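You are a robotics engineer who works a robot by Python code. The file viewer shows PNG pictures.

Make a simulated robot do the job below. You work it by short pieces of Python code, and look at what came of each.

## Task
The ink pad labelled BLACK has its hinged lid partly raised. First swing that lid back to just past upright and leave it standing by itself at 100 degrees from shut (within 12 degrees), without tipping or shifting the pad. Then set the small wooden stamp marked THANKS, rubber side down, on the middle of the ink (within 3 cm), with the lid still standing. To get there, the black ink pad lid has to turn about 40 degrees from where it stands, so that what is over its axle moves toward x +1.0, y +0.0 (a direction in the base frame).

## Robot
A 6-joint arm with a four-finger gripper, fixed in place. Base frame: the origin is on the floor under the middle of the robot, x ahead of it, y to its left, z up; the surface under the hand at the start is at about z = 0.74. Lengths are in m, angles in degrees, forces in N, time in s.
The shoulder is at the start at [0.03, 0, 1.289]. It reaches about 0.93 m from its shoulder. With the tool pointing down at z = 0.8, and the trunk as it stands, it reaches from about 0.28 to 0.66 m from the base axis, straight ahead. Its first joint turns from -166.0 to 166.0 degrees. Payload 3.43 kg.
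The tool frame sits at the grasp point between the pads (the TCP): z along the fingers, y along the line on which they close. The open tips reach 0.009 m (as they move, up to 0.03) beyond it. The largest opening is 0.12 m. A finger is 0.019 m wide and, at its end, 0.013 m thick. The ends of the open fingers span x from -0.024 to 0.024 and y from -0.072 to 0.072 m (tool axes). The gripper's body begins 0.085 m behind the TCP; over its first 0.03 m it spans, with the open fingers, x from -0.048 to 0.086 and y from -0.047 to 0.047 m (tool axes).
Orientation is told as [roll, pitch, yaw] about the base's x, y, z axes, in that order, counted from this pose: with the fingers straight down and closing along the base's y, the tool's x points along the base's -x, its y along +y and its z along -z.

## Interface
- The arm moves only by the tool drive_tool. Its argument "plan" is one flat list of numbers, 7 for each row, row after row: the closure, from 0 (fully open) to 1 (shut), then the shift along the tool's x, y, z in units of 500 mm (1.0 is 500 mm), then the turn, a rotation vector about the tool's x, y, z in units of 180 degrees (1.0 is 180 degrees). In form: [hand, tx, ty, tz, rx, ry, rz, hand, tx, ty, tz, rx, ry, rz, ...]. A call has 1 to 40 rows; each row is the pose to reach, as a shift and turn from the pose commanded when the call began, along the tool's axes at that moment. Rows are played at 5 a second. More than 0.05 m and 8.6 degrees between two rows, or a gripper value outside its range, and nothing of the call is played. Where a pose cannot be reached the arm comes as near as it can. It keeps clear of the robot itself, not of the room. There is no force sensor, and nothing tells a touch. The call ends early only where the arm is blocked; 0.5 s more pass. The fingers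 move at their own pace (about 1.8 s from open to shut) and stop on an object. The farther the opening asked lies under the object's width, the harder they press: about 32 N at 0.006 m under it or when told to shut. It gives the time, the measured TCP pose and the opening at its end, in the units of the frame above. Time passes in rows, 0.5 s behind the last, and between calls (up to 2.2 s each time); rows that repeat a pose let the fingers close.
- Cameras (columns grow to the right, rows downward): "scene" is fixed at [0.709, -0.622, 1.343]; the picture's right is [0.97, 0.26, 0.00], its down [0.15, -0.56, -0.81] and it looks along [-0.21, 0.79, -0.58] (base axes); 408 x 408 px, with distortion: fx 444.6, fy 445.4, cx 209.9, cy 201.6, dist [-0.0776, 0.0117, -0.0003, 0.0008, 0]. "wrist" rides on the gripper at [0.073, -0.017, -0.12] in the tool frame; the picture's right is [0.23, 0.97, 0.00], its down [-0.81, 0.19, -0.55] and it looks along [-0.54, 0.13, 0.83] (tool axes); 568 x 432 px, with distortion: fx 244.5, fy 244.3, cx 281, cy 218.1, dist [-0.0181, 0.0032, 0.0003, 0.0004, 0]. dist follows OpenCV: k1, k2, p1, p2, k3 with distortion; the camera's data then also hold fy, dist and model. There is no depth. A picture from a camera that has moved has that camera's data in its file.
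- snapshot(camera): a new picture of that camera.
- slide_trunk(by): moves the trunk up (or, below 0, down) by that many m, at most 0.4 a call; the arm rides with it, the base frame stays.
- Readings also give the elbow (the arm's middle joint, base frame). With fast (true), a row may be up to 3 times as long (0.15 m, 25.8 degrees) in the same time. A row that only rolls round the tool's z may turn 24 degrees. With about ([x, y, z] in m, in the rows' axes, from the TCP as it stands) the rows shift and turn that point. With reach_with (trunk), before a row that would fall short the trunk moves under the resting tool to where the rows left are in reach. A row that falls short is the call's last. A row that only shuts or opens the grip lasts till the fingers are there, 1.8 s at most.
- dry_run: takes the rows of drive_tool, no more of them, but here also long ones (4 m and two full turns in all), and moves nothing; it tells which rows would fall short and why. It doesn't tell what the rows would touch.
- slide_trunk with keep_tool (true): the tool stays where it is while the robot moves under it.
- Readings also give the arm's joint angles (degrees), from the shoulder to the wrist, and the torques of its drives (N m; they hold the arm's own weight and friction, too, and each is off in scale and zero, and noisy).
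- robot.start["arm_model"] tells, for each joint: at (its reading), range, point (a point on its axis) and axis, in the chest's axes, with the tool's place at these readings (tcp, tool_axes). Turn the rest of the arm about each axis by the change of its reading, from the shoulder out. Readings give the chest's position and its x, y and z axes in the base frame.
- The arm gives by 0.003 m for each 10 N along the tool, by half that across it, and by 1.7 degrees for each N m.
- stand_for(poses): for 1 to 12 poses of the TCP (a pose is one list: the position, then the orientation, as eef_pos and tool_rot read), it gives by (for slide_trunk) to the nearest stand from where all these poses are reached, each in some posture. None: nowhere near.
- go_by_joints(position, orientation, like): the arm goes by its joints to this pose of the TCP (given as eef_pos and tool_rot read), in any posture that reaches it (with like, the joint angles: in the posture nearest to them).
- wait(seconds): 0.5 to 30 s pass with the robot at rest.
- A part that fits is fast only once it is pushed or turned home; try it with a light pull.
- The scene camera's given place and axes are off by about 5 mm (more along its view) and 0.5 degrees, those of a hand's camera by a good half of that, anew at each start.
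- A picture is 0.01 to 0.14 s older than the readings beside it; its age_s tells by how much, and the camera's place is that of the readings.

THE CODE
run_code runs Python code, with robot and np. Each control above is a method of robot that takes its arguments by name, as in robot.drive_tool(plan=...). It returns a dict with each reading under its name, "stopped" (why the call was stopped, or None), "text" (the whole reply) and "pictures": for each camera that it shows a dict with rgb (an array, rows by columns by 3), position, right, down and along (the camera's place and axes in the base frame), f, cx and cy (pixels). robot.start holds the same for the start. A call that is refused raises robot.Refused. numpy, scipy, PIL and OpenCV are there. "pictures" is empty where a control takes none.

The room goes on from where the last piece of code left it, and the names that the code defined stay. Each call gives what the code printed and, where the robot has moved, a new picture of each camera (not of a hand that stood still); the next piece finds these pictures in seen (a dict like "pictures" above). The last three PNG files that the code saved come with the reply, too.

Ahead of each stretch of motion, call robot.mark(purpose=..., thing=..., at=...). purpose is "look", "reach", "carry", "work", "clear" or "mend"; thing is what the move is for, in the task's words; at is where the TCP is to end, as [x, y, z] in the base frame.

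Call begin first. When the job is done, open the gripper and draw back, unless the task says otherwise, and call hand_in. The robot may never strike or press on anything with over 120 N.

Request:
begin()

```text
The code runs in /workdir/runs/start0.
time: 0.0
eef_pos: [0.5509, 0.0806, 1.045]
tool_rot: [0.0, 0.0, 0.0]
gripper_width: 0.1195
joint angles: [-8.8, 45.9, 0.0, 91.6, 0.0, 42.5, 8.8]
joint torques: [0.23, -23.26, -1.03, -7.97, 0.06, 0.25, 0.01]
elbow: [0.3076, 0.0424, 1.5084]
trunk travel left (down, up): [-0.2, 0.24]
chest position: [-0.0008, -0.0014, 1.2886]
chest axes: [[1.0, 0.0, 0.0], [0.0, 1.0, 0.0], [0.0, 0.0, 1.0]]
at 0 s; pictures: scene, wrist
```

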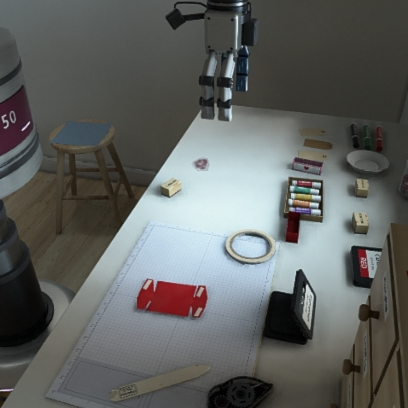

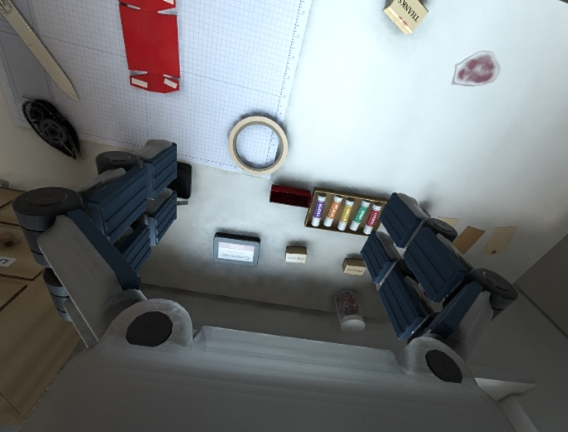

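```python
import numpy as np, cv2
from PIL import Image
s=robot.start
print(s.keys())
for k,v in s['pictures'].items():
    print(k,{a:b for a,b in v.items() if a!='rgb'})
print(s['arm_model'])
def save(img,name,box=None,sc=3):
    im=Image.fromarray(img)
    if box: im=im.crop(box)
    im=im.resize((im.width*sc,im.height*sc),Image.BICUBIC); im.save(name)
save(s['pictures']['scene']['rgb'],'a.png',sc=3)
save(s['pictures']['wrist']['rgb'],'b.png',sc=2)
save(s['pictures']['scene']['rgb'],'c.png',box=(240,250,340,360),sc=9)
```

```text
dict_keys(['stopped', 'text', 'time', 'eef_pos', 'tool_rot', 'gripper_width', 'joint angles', 'joint torques', 'elbow', 'trunk travel left (down, up)', 'chest position', 'chest axes', 'pictures', 'arm_model'])
scene {'position': array([ 0.709, -0.622,  1.343]), 'right': array([0.9665, 0.2568, 0.    ]), 'down': array([ 0.1493, -0.5617, -0.8138]), 'along': array([-0.209 ,  0.7865, -0.5812]), 'f': 444.6, 'cx': 209.9, 'cy': 201.6, 'fy': 445.4, 'dist': array([-0.0776,  0.0117, -0.0003,  0.0008,  0.    ]), 'model': 'radial', 'age_s': 0.117}
wrist {'position': array([0.4789, 0.0644, 1.1642]), 'right': array([-2.300e-01,  9.732e-01,  4.000e-04]), 'down': array([0.812 , 0.1917, 0.5512]), 'along': array([ 0.5364,  0.1271, -0.8344]), 'f': 244.5, 'cx': 281.0, 'cy': 218.1, 'fy': 244.3, 'dist': array([-0.0181,  0.0032,  0.0003,  0.0004,  0.    ]), 'model': 'radial', 'age_s': 0.05}
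{'at': [-8.76, 45.92, 0.0, 91.57, 0.0, 42.51, 8.76], 'range': [[-164.0, 164.0], [-84.0, 118.0], [0.0, 0.0], [2.0, 147.0], [-164.0, 164.0], [-115.0, 115.0], [-172.0, 172.0]], 'point': [[0.03, 0.0, -0.1638], [0.03, 0.0, 0.0], [0.1053, 0.0116, 0.0738], [0.3065, 0.0426, 0.2194], [0.4032, 0.0575, 0.1674], [0.5514, 0.0804, 0.0038], [0.5514, 0.0804, -0.0662]], 'axis': [[0.0, 0.0, -1.0], [-0.1523, 0.9883, 0.0], [0.0, 0.0, 0.0], [-0.1523, 0.9883, 0.0], [0.6679, 0.103, -0.7371], [-0.1524, 0.9883, 0.0], [0.0, 0.0, -1.0]], 'slides': [False, False, False, False, False, False, False], 'tcp': [0.5515, 0.0804, -0.2442], 'tool_axes': [[-1.0, 0.0, 0.0], [0.0, 1.0, 0.0], [0.0, 0.0, -1.0]]}
at 0 s; pictures: a.png, b.png, c.png
```

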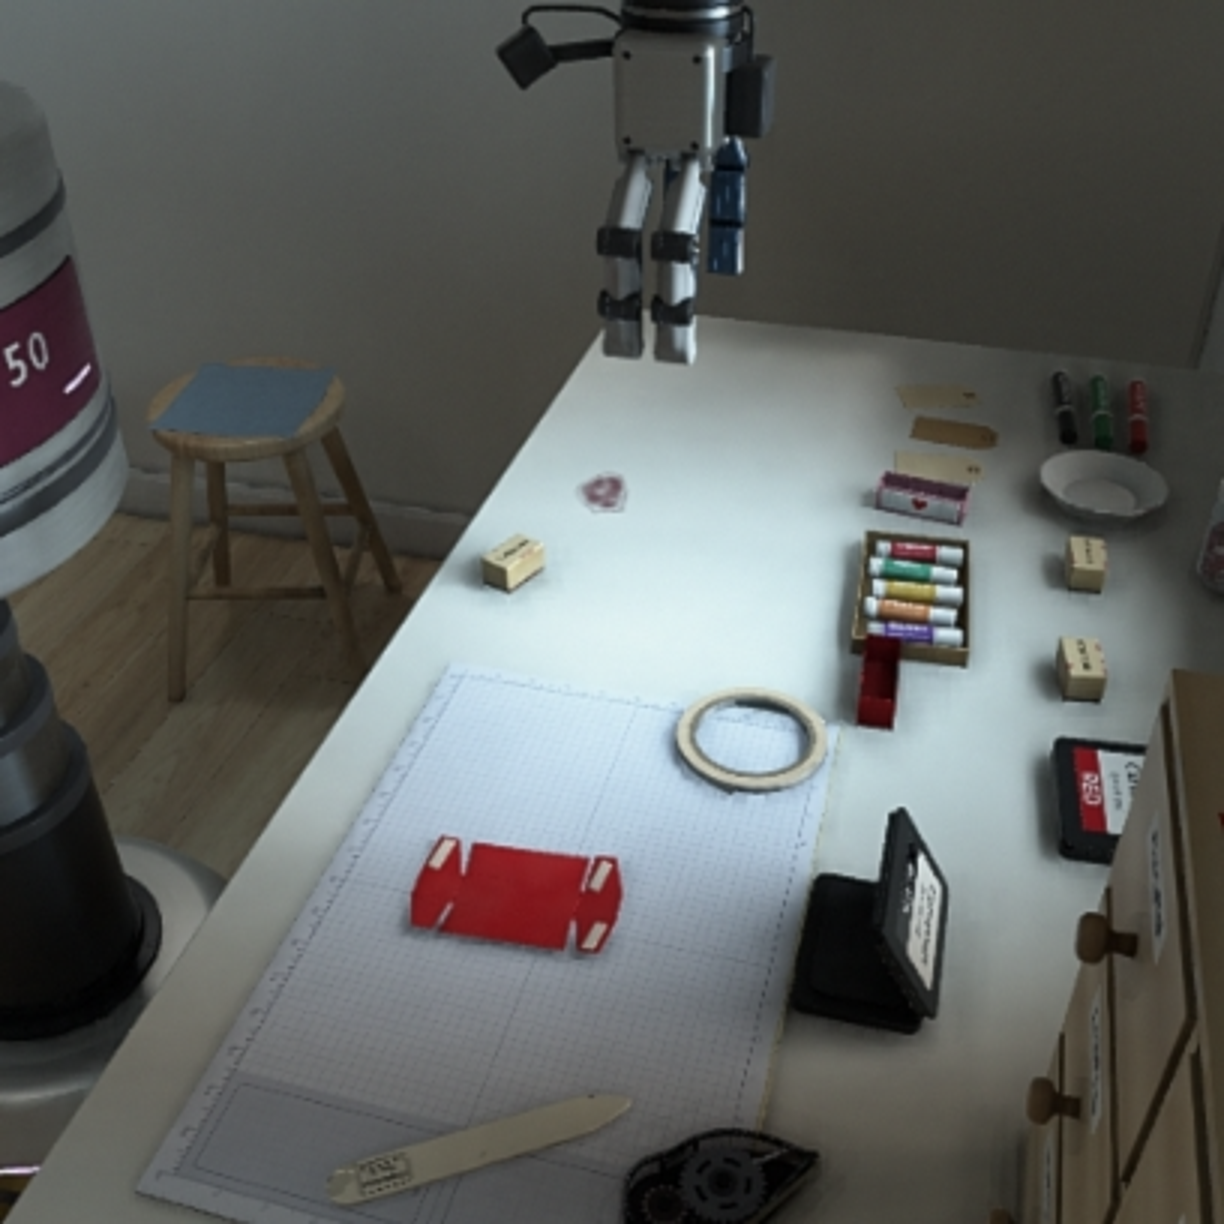

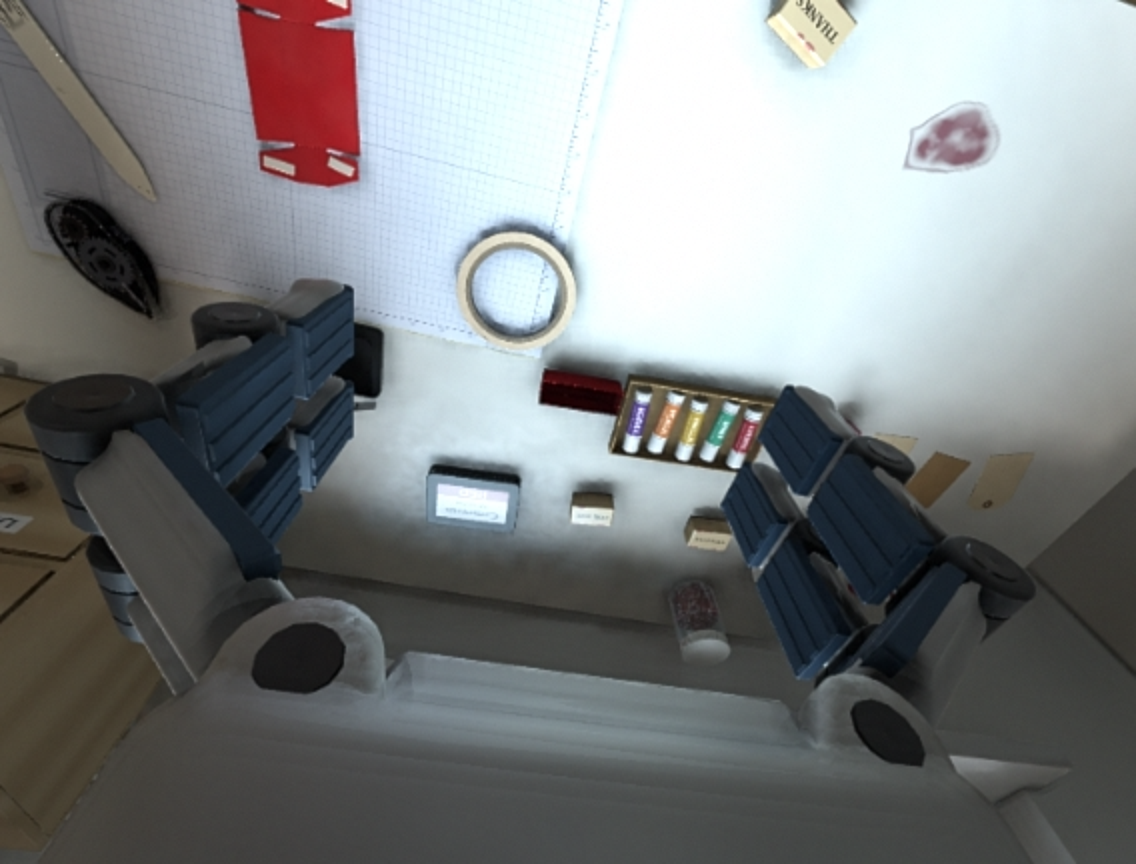

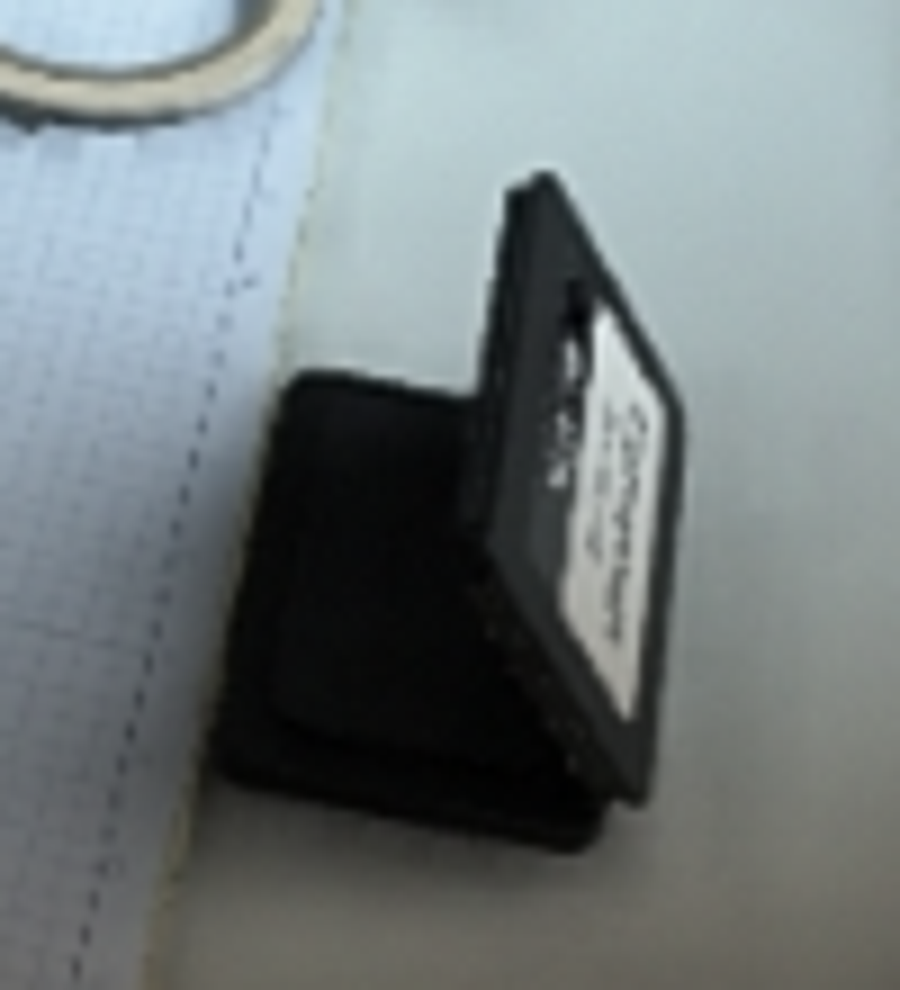

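```python
from scipy.spatial.transform import Rotation as Rot
from scipy.optimize import least_squares
def KD(c): return np.array([[c['f'],0,c['cx']],[0,c.get('fy',c['f']),c['cy']],[0,0,1]]),np.array(c['dist'],float)
def Rc(c): return np.array([c['right'],c['down'],c['along']],float)
def ray(c,u,v):
    K,D=KD(c); p=cv2.undistortPoints(np.array([[[u,v]]],float),K,D)[0,0]
    d=Rc(c).T@np.array([p[0],p[1],1]); return d/np.linalg.norm(d)
def onz(c,u,v,z):
    d=ray(c,u,v); o=np.array(c['position']); return o+d*(z-o[2])/d[2]
def proj(c,P):
    P=np.atleast_2d(np.array(P,float)); K,D=KD(c)
    q=(P-c['position'])@Rc(c).T
    return cv2.projectPoints(q,np.zeros(3),np.zeros(3),K,D)[0][:,0]
def tri(obs):
    A=np.zeros((3,3));b=np.zeros(3)
    for c,u,v in obs:
        d=ray(c,u,v);M=np.eye(3)-np.outer(d,d);A+=M;b+=M@c['position']
    P=np.linalg.solve(A,b)
    return P,[np.round(proj(c,P)[0]-[u,v],1) for c,u,v in obs]
np.set_printoptions(precision=4,suppress=True)
S0=s['pictures']['scene'];W0=s['pictures']['wrist']
def cp(x,y,box,sc): return (box[0]+(x+.5)/sc-.5, box[1]+(y+.5)/sc-.5)
b=(240,250)
for n,p,z in [('near front bottom',(215,775),.74),('near back bottom',(590,855),.74),('far front top',(290,372),.752)]:
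    print(n,onz(S0,*cp(*p,b,9),z))
# common points for table height
print('heart',tri([(S0,*cp(603,492,(0,0),3)),(W0,*cp(955,138,(0,0),2))]))
print('mat corner',tri([(S0,*cp(840,728,(0,0),3)),(W0,*cp(541,357,(0,0),2))]))
print('bone tip',tri([(S0,*cp(632,1103,(0,0),3)),(W0,*cp(155,200,(0,0),2))]))
print('tape',tri([(S0,*cp(751,738,(0,0),3)),(W0,*cp(517,290,(0,0),2))]))
print('stamp',onz(S0,*cp(513,550,(0,0),3),.762),onz(W0,*cp(815,20,(0,0),2),.762))
def gam(img,g=0.5): return (255*(img/255.)**g).astype(np.uint8)
save(gam(S0['rgb']),'c.png',box=(240,250,340,360),sc=9)
save(S0['rgb'],'a.png',box=(150,165,195,210),sc=16)
save(W0['rgb'],'b.png',box=(370,0,445,50),sc=12)
```

```text
near front bottom [ 0.6752 -0.1508  0.74  ]
near back bottom [ 0.7437 -0.1515  0.74  ]
far front top [ 0.6742 -0.0594  0.752 ]
heart (array([0.4238, 0.353 , 0.7408]), [array([-0.3,  0. ]), array([-0.2,  0.7])])
mat corner (array([0.6688, 0.0889, 0.7414]), [array([-0.3,  0.1]), array([0.1, 0.3])])
bone tip (array([ 0.6055, -0.2349,  0.7453]), [array([-0.8,  0.1]), array([0.4, 0.8])])
tape (array([0.6113, 0.0561, 0.7469]), [array([-0.8,  0.2]), array([0.2, 1. ])])
stamp [0.3898 0.2139 0.762 ] [0.3907 0.2088 0.762 ]
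at 0 s; pictures: c.png, a.png, b.png
```

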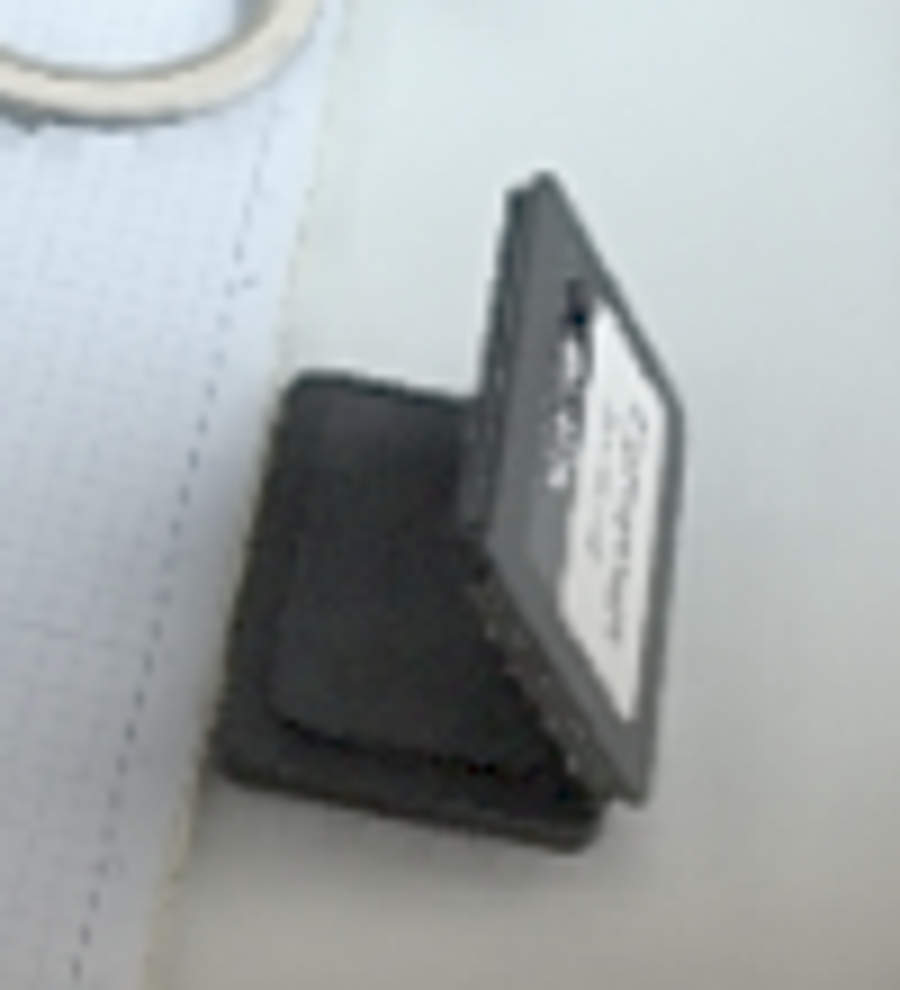

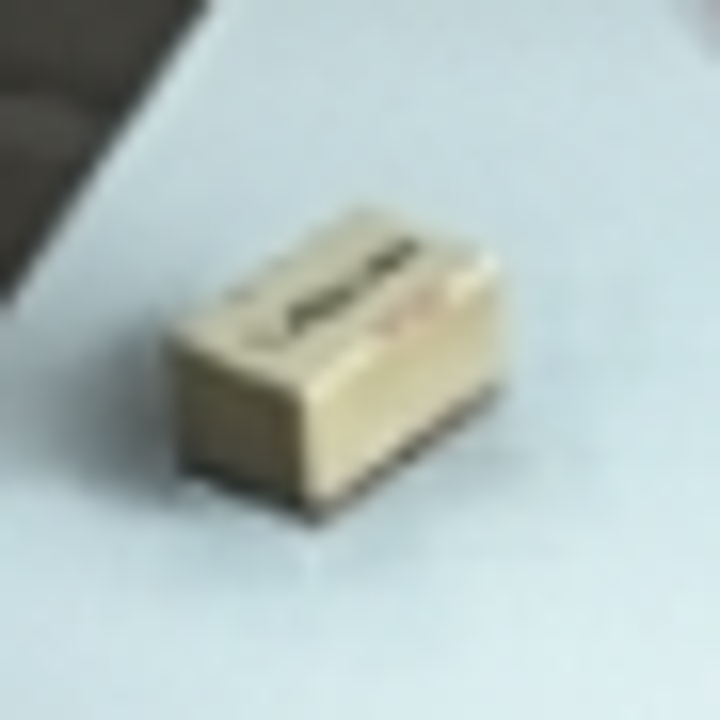

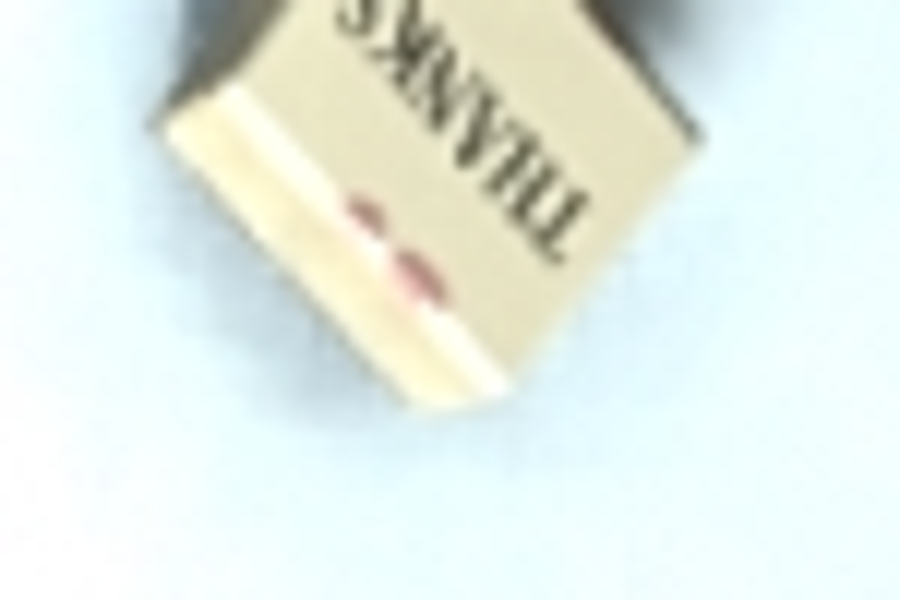

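```python
b=(240,250)
pts={'tipfar':(548,172),'tipnear':(488,545),'hingefar':(685,410),'hingenear':(645,805)}
for n,p in pts.items():
    u,v=cp(*p,b,9); d=ray(S0,u,v)
    for y in ([-0.055,-0.05] if 'far' in n else [-0.152,-0.148]):
        print(n,S0['position']+d*(y-S0['position'][1])/d[1])
# stamp
bs=(150,165); bw=(370,0)
print('stamp top corners')
print(tri([(S0,*cp(305,392,bs,16)),(W0,*cp(228,85,bw,12))]))
print(tri([(S0,*cp(503,262,bs,16)),(W0,*cp(513,392,bw,12))]))
print(tri([(S0,*cp(365,203,bs,16)),(W0,*cp(705,145,bw,12))]))
print('bottom',tri([(S0,*cp(315,525,bs,16)),(W0,*cp(150,128,bw,12))]))
for z in (.762,.765):
  print([onz(S0,*cp(*p,bs,16),z) for p in [(305,392),(503,262),(365,203),(168,338)]])
  print([onz(W0,*cp(*p,bw,12),z) for p in [(228,85),(513,392),(705,145)]])
# chest
print('chest foot',onz(W0,*cp(0,375,(0,0),2),.74),onz(W0,*cp(48,382,(0,0),2),.74),onz(S0,*cp(1025,1160,(0,0),3),.74))
save(gam(W0['rgb'],.6),'b.png',box=(0,120,240,320),sc=5)
```

```text
tipfar [ 0.7175 -0.055   0.8134]
tipfar [ 0.7176 -0.05    0.8087]
tipnear [ 0.7166 -0.152   0.8167]
tipnear [ 0.7166 -0.148   0.8122]
hingefar [ 0.7511 -0.055   0.7572]
hingefar [ 0.7515 -0.05    0.752 ]
hingenear [ 0.7512 -0.152   0.7575]
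hingenear [ 0.7516 -0.148   0.7525]
stamp top corners
(array([0.3949, 0.1833, 0.7655]), [array([-0.3, -0. ]), array([-0.1,  0.6])])
(array([0.4111, 0.2263, 0.7637]), [array([-0.3, -0. ]), array([-0.1,  0.7])])
(array([0.3869, 0.2347, 0.7651]), [array([-0.1, -0. ]), array([-0.1,  0.3])])
bottom (array([0.3951, 0.1835, 0.7418]), [array([-0.2, -0. ]), array([-0.1,  0.4])])
[array([0.3935, 0.1883, 0.762 ]), array([0.4108, 0.229 , 0.762 ]), array([0.3854, 0.2394, 0.762 ]), array([0.3692, 0.1966, 0.762 ])]
[array([0.3935, 0.1842, 0.762 ]), array([0.4101, 0.2268, 0.762 ]), array([0.386 , 0.2359, 0.762 ])]
[array([0.3952, 0.1841, 0.765 ]), array([0.4124, 0.2246, 0.765 ]), array([0.387 , 0.2349, 0.765 ]), array([0.3709, 0.1924, 0.765 ])]
[array([0.3942, 0.1833, 0.765 ]), array([0.4106, 0.2256, 0.765 ]), array([0.3867, 0.2347, 0.765 ])]
chest foot [ 0.8073 -0.4228  0.74  ] [ 0.8049 -0.3786  0.74  ] [ 0.8038 -0.2141  0.74  ]
at 0 s; pictures: b.png
```

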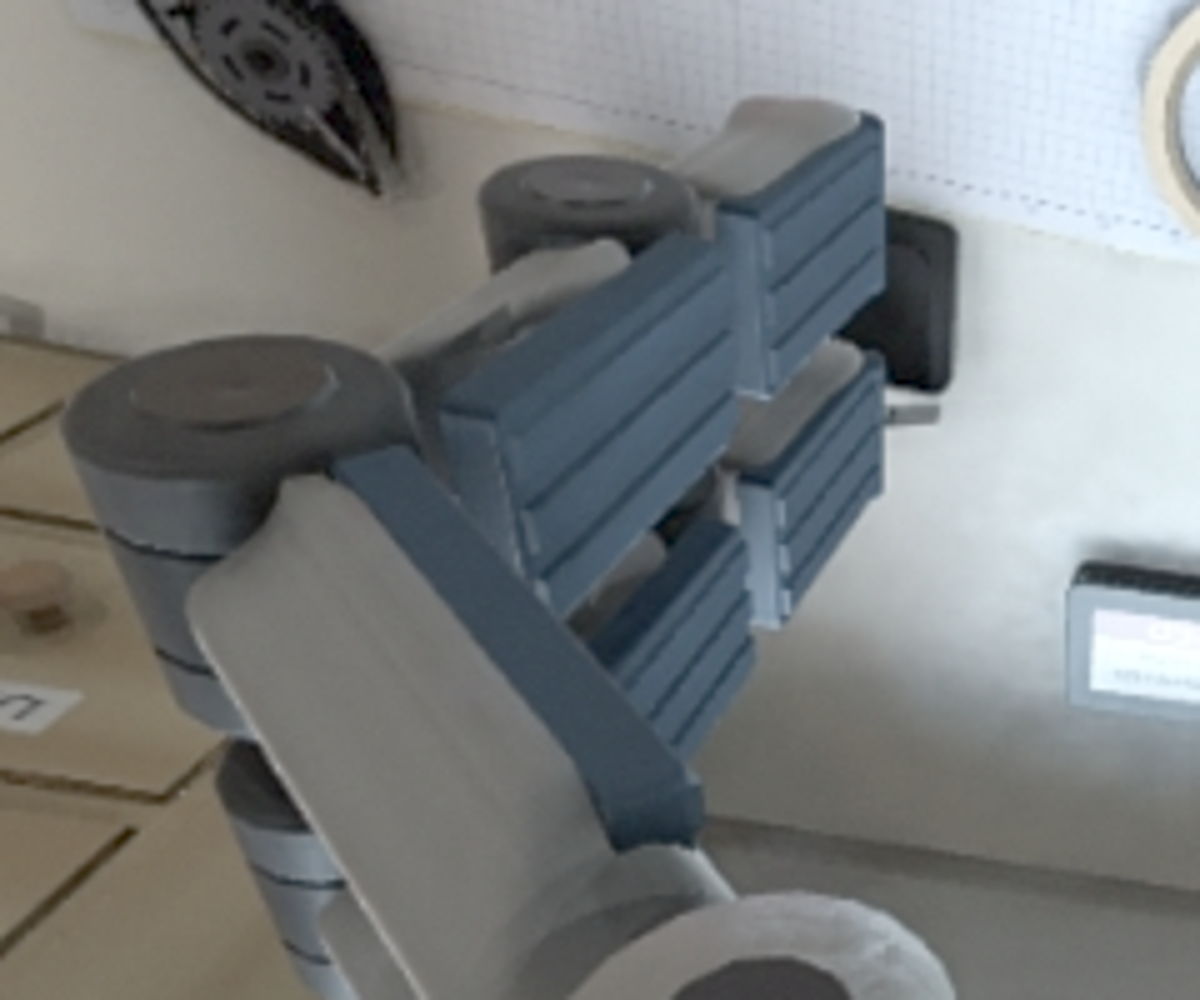

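```python
from scipy.spatial.transform import Slerp
from scipy.interpolate import CubicSpline, PchipInterpolator
R0=np.diag([-1.,1,-1])
def RT(rpy): return Rot.from_euler('xyz',rpy,degrees=True).as_matrix()@R0
cmd={'p':np.array(s['eef_pos']),'R':RT(s['tool_rot']),'g':0.}
def rows(poses):
    out=[]
    for g,p,R in poses:
        t=cmd['R'].T@(np.array(p)-cmd['p'])/.5
        r=Rot.from_matrix(cmd['R'].T@R).as_rotvec()/np.pi
        out+= [float(g),*map(float,t),*map(float,r)]
    return out
def check(poses):
    pp,RR=cmd['p'],cmd['R'];m=[0,0]
    for g,p,R in poses:
        m[0]=max(m[0],np.linalg.norm(p-pp)); m[1]=max(m[1],np.degrees(Rot.from_matrix(RR.T@R).magnitude())); pp,RR=p,R
    return len(poses),m
def go(poses,**kw):
    r=robot.drive_tool(plan=rows(poses),**kw)
    cmd['g'],cmd['p'],cmd['R']=poses[-1][0],np.array(poses[-1][1]),poses[-1][2]
    print(r['text']); print('cmd',cmd['p'])
    return r
def ease(t): return t*t*(3-2*t)
def line(p1,R1,g1,n,p0=None,Ra=None,g0=None,f=ease):
    p0=cmd['p'] if p0 is None else np.array(p0); Ra=cmd['R'] if Ra is None else Ra; g0=cmd['g'] if g0 is None else g0
    sl=Slerp([0,1],Rot.from_matrix([Ra,R1]))
    return [(g0+(g1-g0)*min(1,(i+1)/n*1.3),p0+(np.array(p1)-p0)*f((i+1)/n),sl(f((i+1)/n)).as_matrix()) for i in range(n)]
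for tilt in (20,25,30):
    P=[(1,np.array(p),RT([0,-tilt,0])) for p in [(0.655,-.104,.865),(0.67,-.104,.82),(0.73,-.104,.83),(0.705,-.104,.775)]]
    print(tilt,robot.dry_run(plan=rows(P))['text'])
for tilt in (20,25):
    P=[(0,np.array(p),RT([0,-tilt,70])) for p in [(0.39,.209,.86),(0.39,.209,.77)]]
    print(tilt,robot.dry_run(plan=rows(P))['text'])
```

```text
20 every row is in reach
25 every row is in reach
30 every row is in reach
20 would fall short: row 1, 2 (row 1: joint 6 at its end (1 is at the shoulder); short by 0.022 m and 5.0 degrees; another posture of the arm reaches the last pose; with reach_with the robot looks for a place from which the rows are in reach)
25 would fall short: row 1, 2 (row 1: joint 6 at its end (1 is at the shoulder); short by 0.038 m and 10.0 degrees; another posture of the arm reaches the last pose; with reach_with the robot looks for a place from which the rows are in reach)
at 0 s; pictures: scene, wrist
```

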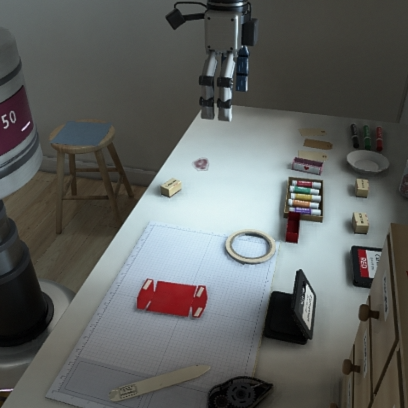

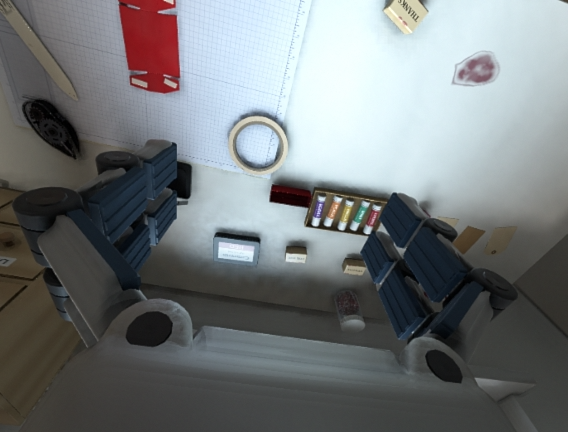

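```python
am=s['arm_model']
def fk(q,dz=0):
    R=np.eye(3);t=np.zeros(3)
    for i in range(7):
        a=np.array(am['axis'][i])
        if np.linalg.norm(a)<.5: continue
        Ri=Rot.from_rotvec(a/np.linalg.norm(a)*np.radians(q[i]-am['at'][i])).as_matrix(); p=np.array(am['point'][i])
        t=t+R@(p-Ri@p); R=R@Ri
    return R@np.array(am['tcp'])+t+np.array(s['chest position'])+[0,0,dz], R@np.array(am['tool_axes']).T
def ik(p,R,q0,dz=0):
    idx=[0,1,3,4,5,6]
    def f(x):
        q=np.zeros(7);q[idx]=x;pp,RR=fk(q,dz)
        return np.r_[(pp-p)*1000,Rot.from_matrix(RR.T@R).as_rotvec()*300]
    r=least_squares(f,np.array(q0,float)[idx]); q=np.zeros(7);q[idx]=r.x
    return q,np.linalg.norm(r.fun)
for dz in (-.1,-.15,-.19):
  for tilt in (5,10,15):
    print('dz',dz,'tilt',tilt)
    for n,p,yaw in [('pick hi',(.385,.2,.86),69),('pick',(.39,.209,.775),69),('place',(.706,-.104,.785),0),('place hi',(.69,-.104,.85),0)]:
        q,e=ik(np.array(p),RT([0,-tilt,yaw]),am['at'],dz); print('   ',n,q.round(0),round(e,1))
```

```text
dz -0.1 tilt 5
    pick hi [-27.  45.   0. 121.  17.  11. -58.] 0.0
    pick [ -28.   59.    0.  114. -139.   -5.   99.] 0.0
    place [ 9. 92.  0. 23.  1. 60. -9.] 0.0
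    place hi [  9.  76.   0.  47.   1.  53. -10.] 0.0
dz -0.1 tilt 10
    pick hi [ -25.   44.    0.  124. -124.   -8.   81.] 0.0
    pick [-26.  59.   0. 117. -69.  -7.  27.] 0.0
    place [  9.  84.   0.  42.   2.  44. -11.] 0.0
    place hi [  9.  71.   0.  57.   2.  42. -11.] 0.0
dz -0.1 tilt 15
    pick hi [-23.  44.   0. 127. -82. -11.  37.] 0.0
    pick [-24.  59.   0. 119. -51. -14.   6.] 0.0
    place [ 10.  80.   0.  53.   4.  33. -13.] 0.0
    place hi [ 10.  68.   0.  65.   5.  32. -13.] 0.0
dz -0.15 tilt 5
    pick hi [-27.  37.   0. 122.  11.  17. -52.] 0.0
    pick [-28.  51.   0. 117.  22.   9. -62.] 0.0
    place [ 9. 83.  0. 34.  1. 58. -9.] 0.0
    place hi [  9.  70.   0.  49.   1.  56. -10.] 0.0
dz -0.15 tilt 10
    pick hi [-25.  36.   0. 125.  32.  13. -75.] 0.0
    pick [ -26.   50.    0.  120. -105.   -7.   63.] 0.0
    place [  9.  77.   0.  48.   2.  45. -11.] 0.0
    place hi [  9.  66.   0.  59.   2.  45. -11.] 0.0
dz -0.15 tilt 15
    pick hi [ -23.   36.    0.  128. -116.  -12.   71.] 0.0
    pick [-24.  51.   0. 123. -68. -11.  24.] 0.0
    place [ 10.  73.   0.  58.   4.  35. -13.] 0.0
    place hi [ 10.  62.   0.  67.   4.  36. -13.] 0.0
dz -0.19 tilt 5
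    pick hi [-27.  31.   0. 123.   9.  23. -49.] 0.0
    pick [-28.  44.   0. 119.  15.  13. -55.] 0.0
    place [ 9. 77.  0. 39.  1. 59. -9.] 0.0
    place hi [  9.  66.   0.  50.   1.  59. -10.] 0.0
dz -0.19 tilt 10
    pick hi [-25.  30.   0. 126.  22.  18. -65.] 0.0
    pick [ -26.   44.    0.  122. -133.   -9.   91.] 0.0
    place [  9.  72.   0.  51.   2.  47. -11.] 0.0
    place hi [  9.  62.   0.  60.   2.  49. -11.] 0.0
dz -0.19 tilt 15
    pick hi [-23.  29.   0. 129.  44.  16. -88.] 0.0
    pick [-24.  44.   0. 125. -91. -11.  47.] 0.0
    place [ 10.  68.   0.  60.   4.  37. -12.] 0.0
    place hi [ 10.  58.   0.  68.   4.  39. -13.] 0.0
at 0 s; pictures: none, as the robot has not moved
```

```python
for p in [(0.65,-.103,.83),(0.73,-.103,.835)]:
    print(ik(np.array(p),RT([0,-20,0]),am['at'],-.18))
robot.mark(purpose="reach",thing="black ink pad lid",at=[0.65,-0.103,0.83])
P=line((0.65,-.103,1.01),RT([0,-20,0]),1.0,10)
print(check(P))
r=go(P)
```

```text
(array([ 10.7417,  53.6192,   0.    ,  86.2107,  10.3311,  20.802 ,
       -19.7785]), np.float64(1.2673404219027486e-09))
(array([  9.3728,  64.8668,   0.    ,  60.2057,   5.5292,  35.2993,
       -13.3338]), np.float64(1.9018924076355423e-10))
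(10, [np.float64(0.031309878346617734), np.float64(2.9600000000000017)])
time: 2.5
eef_pos: [0.6493, -0.1045, 1.011]
tool_rot: [-0.1, -19.9, -0.3]
gripper_width: 0.0
joint angles: [10.9, 53.5, 0.0, 86.2, 9.9, 21.2, -19.3]
joint torques: [-0.28, -25.22, -2.42, -9.23, 0.12, -0.66, 0.05]
elbow: [0.3317, -0.0572, 1.4652]
joints allow a turn about the tool's z of: [190.0, -150.0]
trunk travel left (down, up): [-0.2, 0.24]
chest position: [-0.0009, -0.0015, 1.2887]
chest axes: [[1.0, 0.0, 0.0001], [0.0, 1.0, 0.0001], [-0.0001, -0.0001, 1.0]]
cmd [ 0.65  -0.103  1.01 ]
at 3 s; pictures: scene, wrist
```

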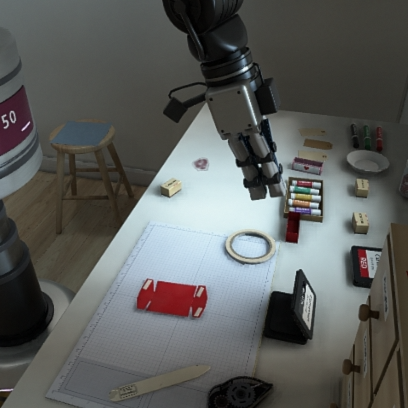

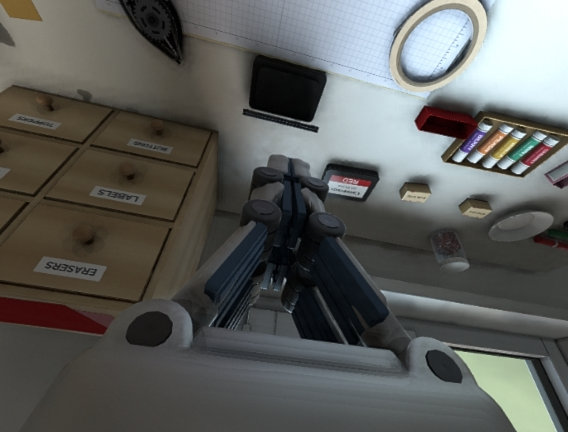

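```python
S1,W1=seen['scene'],seen['wrist']; r1=r
save(gam(W1['rgb'],.55),'a.png',box=(230,45,340,185),sc=8)
im=Image.fromarray(gam(S1['rgb'],.7)).crop((225,140,305,215)).resize((960,900),Image.BICUBIC)
a=np.array(im)
Rm=RT(r['tool_rot']);pm=np.array(r['eef_pos'])
for zt in (0,.01,.02,.03):
  for xt in (-.024,.024):
    u,v=proj(S1,pm+Rm@[xt,-.013,zt])[0]; cv2.circle(a,(int((u-225+.5)*12),int((v-140+.5)*12)),4,(255,0,0),-1)
Image.fromarray(a).save('b.png')
for zt in (0,.01,.02,.03): print(zt,proj(W1,pm+Rm@[.024,0,zt]))
```

```text
0 [[288.3638 173.7993]]
0.01 [[287.9023 166.6777]]
0.02 [[287.494  160.3794]]
0.03 [[287.1303 154.7697]]
at 3 s; pictures: a.png, b.png
```

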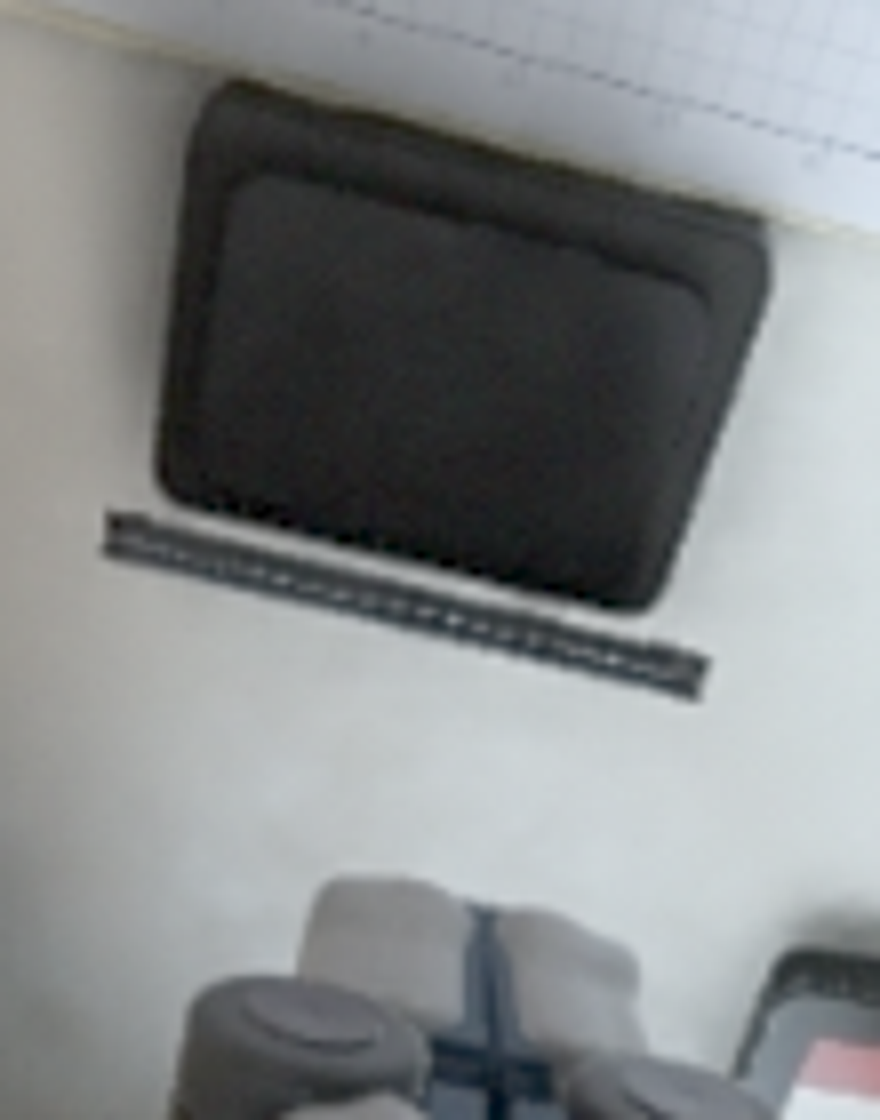

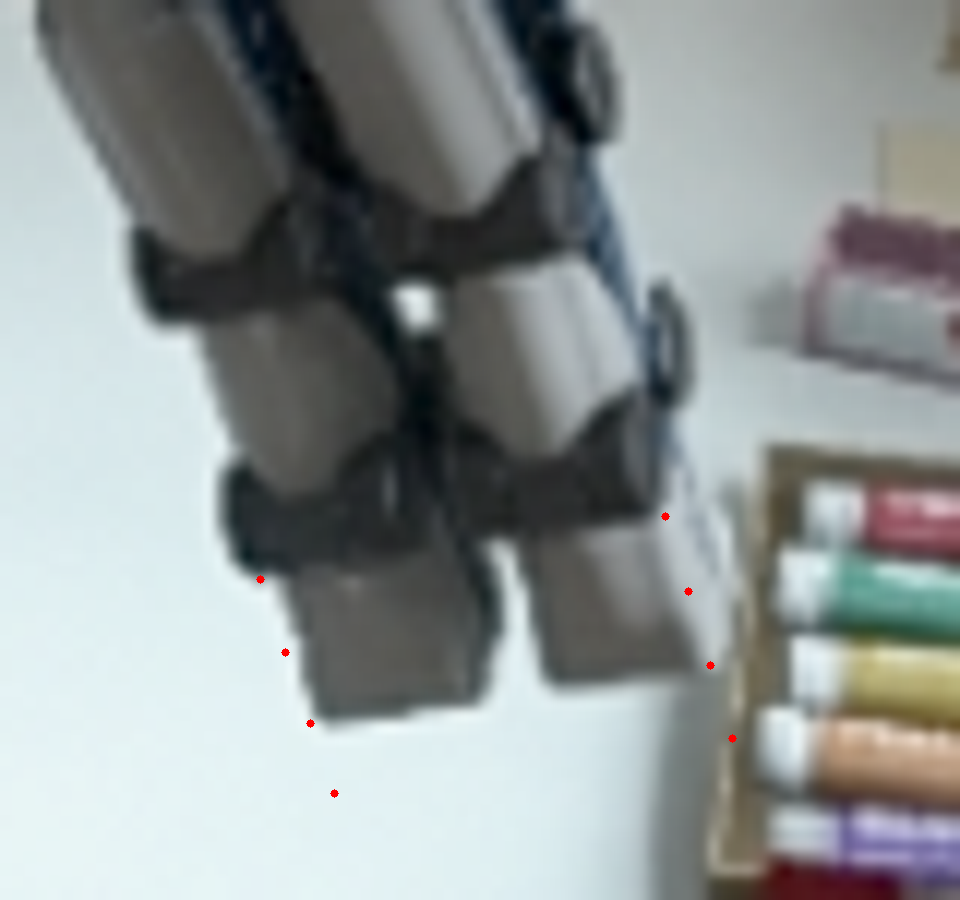

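```python
b=(240,250);bw=(230,45)
print('tip far outer',tri([(S0,*cp(548,172,b,9)),(W1,*cp(700,703,bw,8))]))
print('tip far inner',tri([(S0,*cp(508,192,b,9)),(W1,*cp(710,660,bw,8))]))
print('tip near outer',tri([(S0,*cp(488,545,b,9)),(W1,*cp(101,556,bw,8))]))
print('base far front top',tri([(S0,*cp(287,370,b,9)),(W1,*cp(778,245,bw,8))]))
print('ink near front',tri([(S0,*cp(265,715,b,9)),(W1,*cp(232,170,bw,8))]))
for z in (.75,.754):
  print(z,[onz(W1,*cp(*p,bw,8),z) for p in [(195,112),(778,245),(650,622),(150,495)]])
  print(z,'ink',[onz(W1,*cp(*p,bw,8),z) for p in [(232,170),(712,290)]])
print('base bottom',[onz(W1,*cp(*p,bw,8),.74) for p in [(215,72),(770,212)]])
```

```text
tip far outer (array([ 0.7173, -0.0555,  0.8136]), [array([-0.2,  0.1]), array([0.1, 0.3])])
tip far inner (array([ 0.7113, -0.0561,  0.8084]), [array([ 0.4, -0.3]), array([-0.2, -0.6])])
tip near outer (array([ 0.7156, -0.1536,  0.8173]), [array([-0.7,  0.4]), array([0.3, 1.1])])
base far front top (array([ 0.6727, -0.0564,  0.7485]), [array([-0.4,  0.2]), array([0.1, 0.7])])
ink near front (array([ 0.6817, -0.1466,  0.7535]), [array([-0.6,  0.2]), array([0.2, 1. ])])
0.75 [array([ 0.675 , -0.1544,  0.75  ]), array([ 0.6713, -0.0571,  0.75  ]), array([ 0.7421, -0.0566,  0.75  ]), array([ 0.7413, -0.1545,  0.75  ])]
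0.75 ink [array([ 0.6821, -0.1473,  0.75  ]), array([ 0.6808, -0.0652,  0.75  ])]
0.754 [array([ 0.6734, -0.154 ,  0.754 ]), array([ 0.6698, -0.0578,  0.754 ]), array([ 0.7398, -0.0573,  0.754 ]), array([ 0.739 , -0.1541,  0.754 ])]
0.754 ink [array([ 0.6804, -0.147 ,  0.754 ]), array([ 0.6792, -0.0659,  0.754 ])]
base bottom [array([ 0.6722, -0.1529,  0.74  ]), array([ 0.6705, -0.0584,  0.74  ])]
at 3 s; pictures: none, as the robot has not moved
```

```python
robot.mark(purpose="reach",thing="black ink pad lid",at=[0.65,-0.104,0.83])
r=robot.slide_trunk(by=-0.18); print(r['text'])
cmd['p']=cmd['p']+[0,0,-.18]
```

```text
time: 5.3
eef_pos: [0.6502, -0.1032, 0.8316]
tool_rot: [-0.1, -19.9, -0.3]
gripper_width: 0.0
joint angles: [10.9, 53.6, 0.0, 86.1, 9.8, 21.1, -19.3]
joint torques: [-0.14, -24.8, -1.82, -9.39, 0.28, -0.7, -0.02]
elbow: [0.3303, -0.0584, 1.2876]
trunk travel left (down, up): [-0.02, 0.42]
chest position: [-0.0001, -0.0, 1.1111]
chest axes: [[1.0, 0.0, -0.0001], [0.0, 1.0, 0.0], [0.0001, 0.0, 1.0]]
at 5 s; pictures: scene, wrist
```

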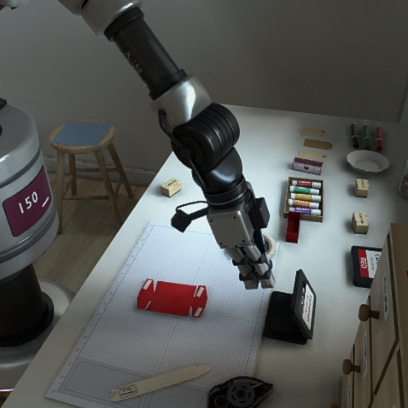

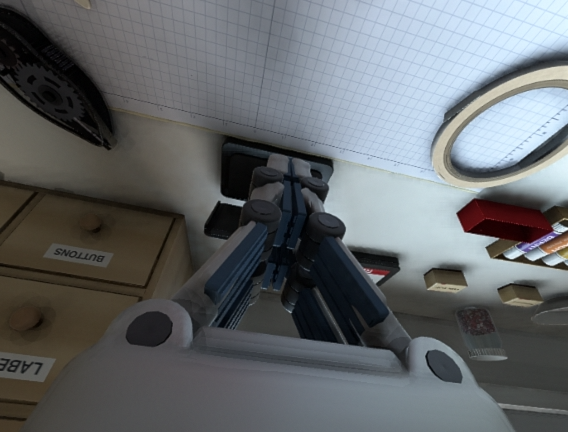

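```python
S2,W2=seen['scene'],seen['wrist']; r2=r
H=np.array([.744,0,.750])
def lidpts(ang,L=.072,L0=.002,t0=.001,t1=.008,y0=-.154,y1=-.056):
    a=np.radians(ang);u=np.array([-np.cos(a),0,np.sin(a)]);n=np.array([np.sin(a),0,np.cos(a)])
    return np.array([H+u*l+n*t+[0,y,0] for y in (y0,y1) for l,t in [(L0,t0),(L,t0),(L,t1),(L0,t1)]])
def overlay(c,box,sc,name,ang,g=.55,extra=[]):
    a=np.array(Image.fromarray(gam(c['rgb'],g)).crop(box).resize(((box[2]-box[0])*sc,(box[3]-box[1])*sc),Image.BICUBIC))
    f=lambda P:((proj(c,P)-box[:2]+.5)*sc).astype(int)
    q=f(lidpts(ang))
    for i,j in [(0,1),(1,2),(2,3),(3,0),(4,5),(5,6),(6,7),(7,4),(1,5),(2,6),(3,7)]: cv2.line(a,tuple(map(int,q[i])),tuple(map(int,q[j])),(255,0,0),1)
    q=f([(.672,-.154,.75),(.742,-.154,.75),(.742,-.057,.75),(.672,-.057,.75)]); cv2.polylines(a,[q.reshape(-1,1,2)],True,(0,255,0),1)
    for P in extra: cv2.circle(a,tuple(map(int,f(P)[0])),4,(255,255,0),-1)
    Image.fromarray(a).save(name)
def corner(r,y=0): return np.array(r['eef_pos'])+RT(r['tool_rot'])@[-.0235,y,.021]
print(corner(r))
overlay(S2,(235,245,335,355),9,'a.png',60,extra=[corner(r,-.012),corner(r,.012)])
overlay(W2,(190,120,350,260),6,'b.png',60)
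```

```text
[ 0.6794 -0.1034  0.8199]
at 5 s; pictures: a.png, b.png
```

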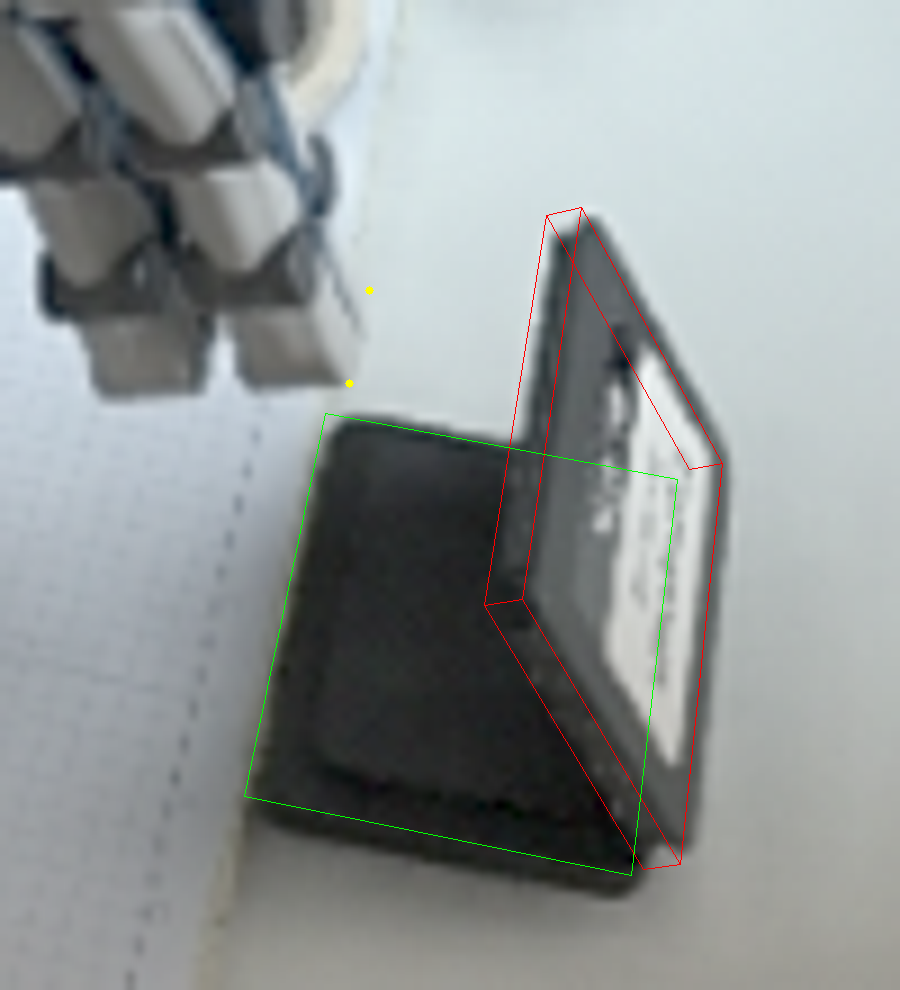

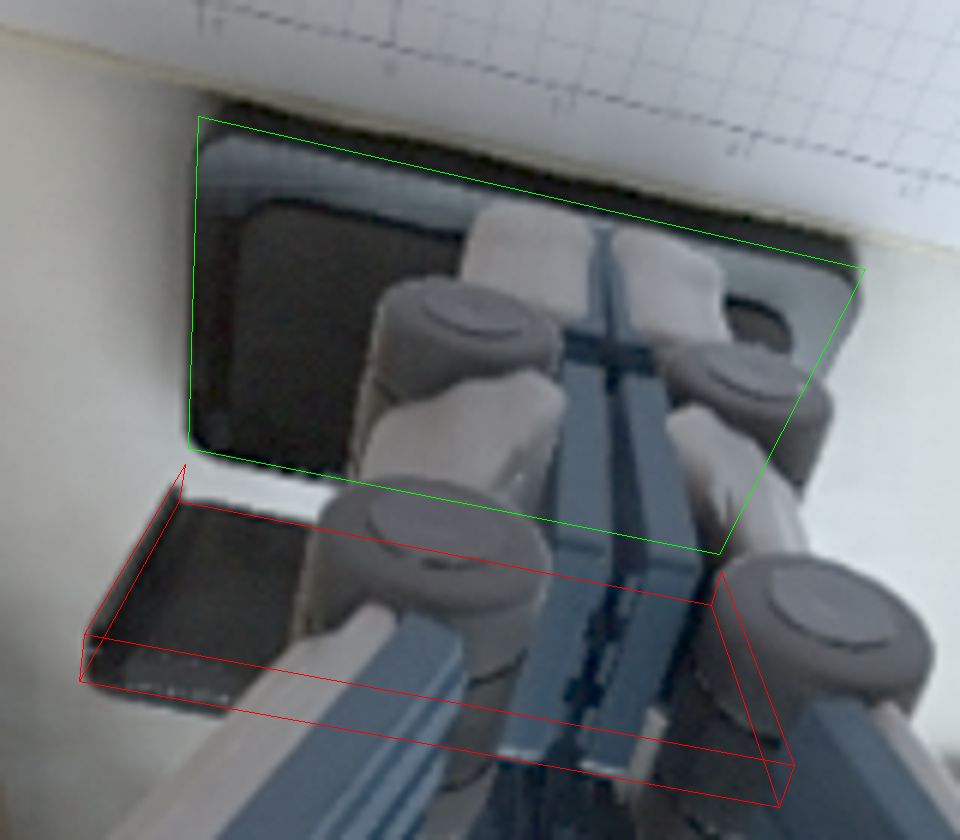

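```python
cmd['p']=np.array([.6505,-.1025,.8318])
H=np.array([.745,0,.751]); Rp=RT([0,-20,0]); off=Rp@[-.0235,0,.021]
def tcp_at(ang,rad=.064):
    a=np.radians(ang);u=np.array([-np.cos(a),0,np.sin(a)]);n=np.array([np.sin(a),0,np.cos(a)])
    t=np.interp(ang,[60,100],[0,.004])
    return H+u*rad+n*t+[0,-.105,0]-off
pa=tcp_at(55); print(pa,tcp_at(100))
robot.mark(purpose="work",thing="black ink pad lid",at=list(map(float,tcp_at(100))))
# curved approach running into the arc
p0=cmd['p'].copy(); c1=p0+[.004,-.001,-.012]; c2=pa+[-.012,0,-.003]
P=[]
for t in (.15,.38,.62,.83,1.):
    P.append((1.,(1-t)**3*p0+3*(1-t)**2*t*c1+3*(1-t)*t*t*c2+t**3*pa,Rp))
for ang in [57.5,60,62.5,65,68,71,74,77,80,83,86,89,92,94.5,97,99,100]:
    P.append((1.,tcp_at(ang),Rp))
print(check(P))
r=go(P)
S3,W3=seen['scene'],seen['wrist']
S3=robot.snapshot(camera='scene')['pictures']['scene'];W3=robot.snapshot(camera='wrist')['pictures']['wrist']
overlay(S3,(245,245,345,355),9,'a.png',100,extra=[corner(r,-.012),corner(r,.012)])
overlay(W3,(150,60,400,260),4,'b.png',100)
```

```text
[ 0.679  -0.105   0.8151] [ 0.7308 -0.105   0.825 ]
(22, [np.float64(0.008583586056067485), np.float64(2.4033935688905436e-15)])
time: 10.0
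eef_pos: [0.73, -0.1066, 0.8245]
tool_rot: [-0.1, -19.7, -0.1]
gripper_width: 0.0
joint angles: [9.7, 66.3, 0.0, 59.5, 5.4, 34.9, -13.5]
joint torques: [-0.45, -27.95, -1.7, -10.75, 0.1, -0.48, -0.02]
elbow: [0.3628, -0.0527, 1.2199]
joints allow a turn about the tool's z of: [180.0, -160.0]
trunk travel left (down, up): [-0.02, 0.42]
chest position: [-0.0002, -0.0, 1.111]
chest axes: [[1.0, 0.0, 0.0], [0.0, 1.0, 0.0], [0.0, 0.0, 1.0]]
cmd [ 0.7308 -0.105   0.825 ]
at 10 s; pictures: scene, wrist, a.png, b.png
```

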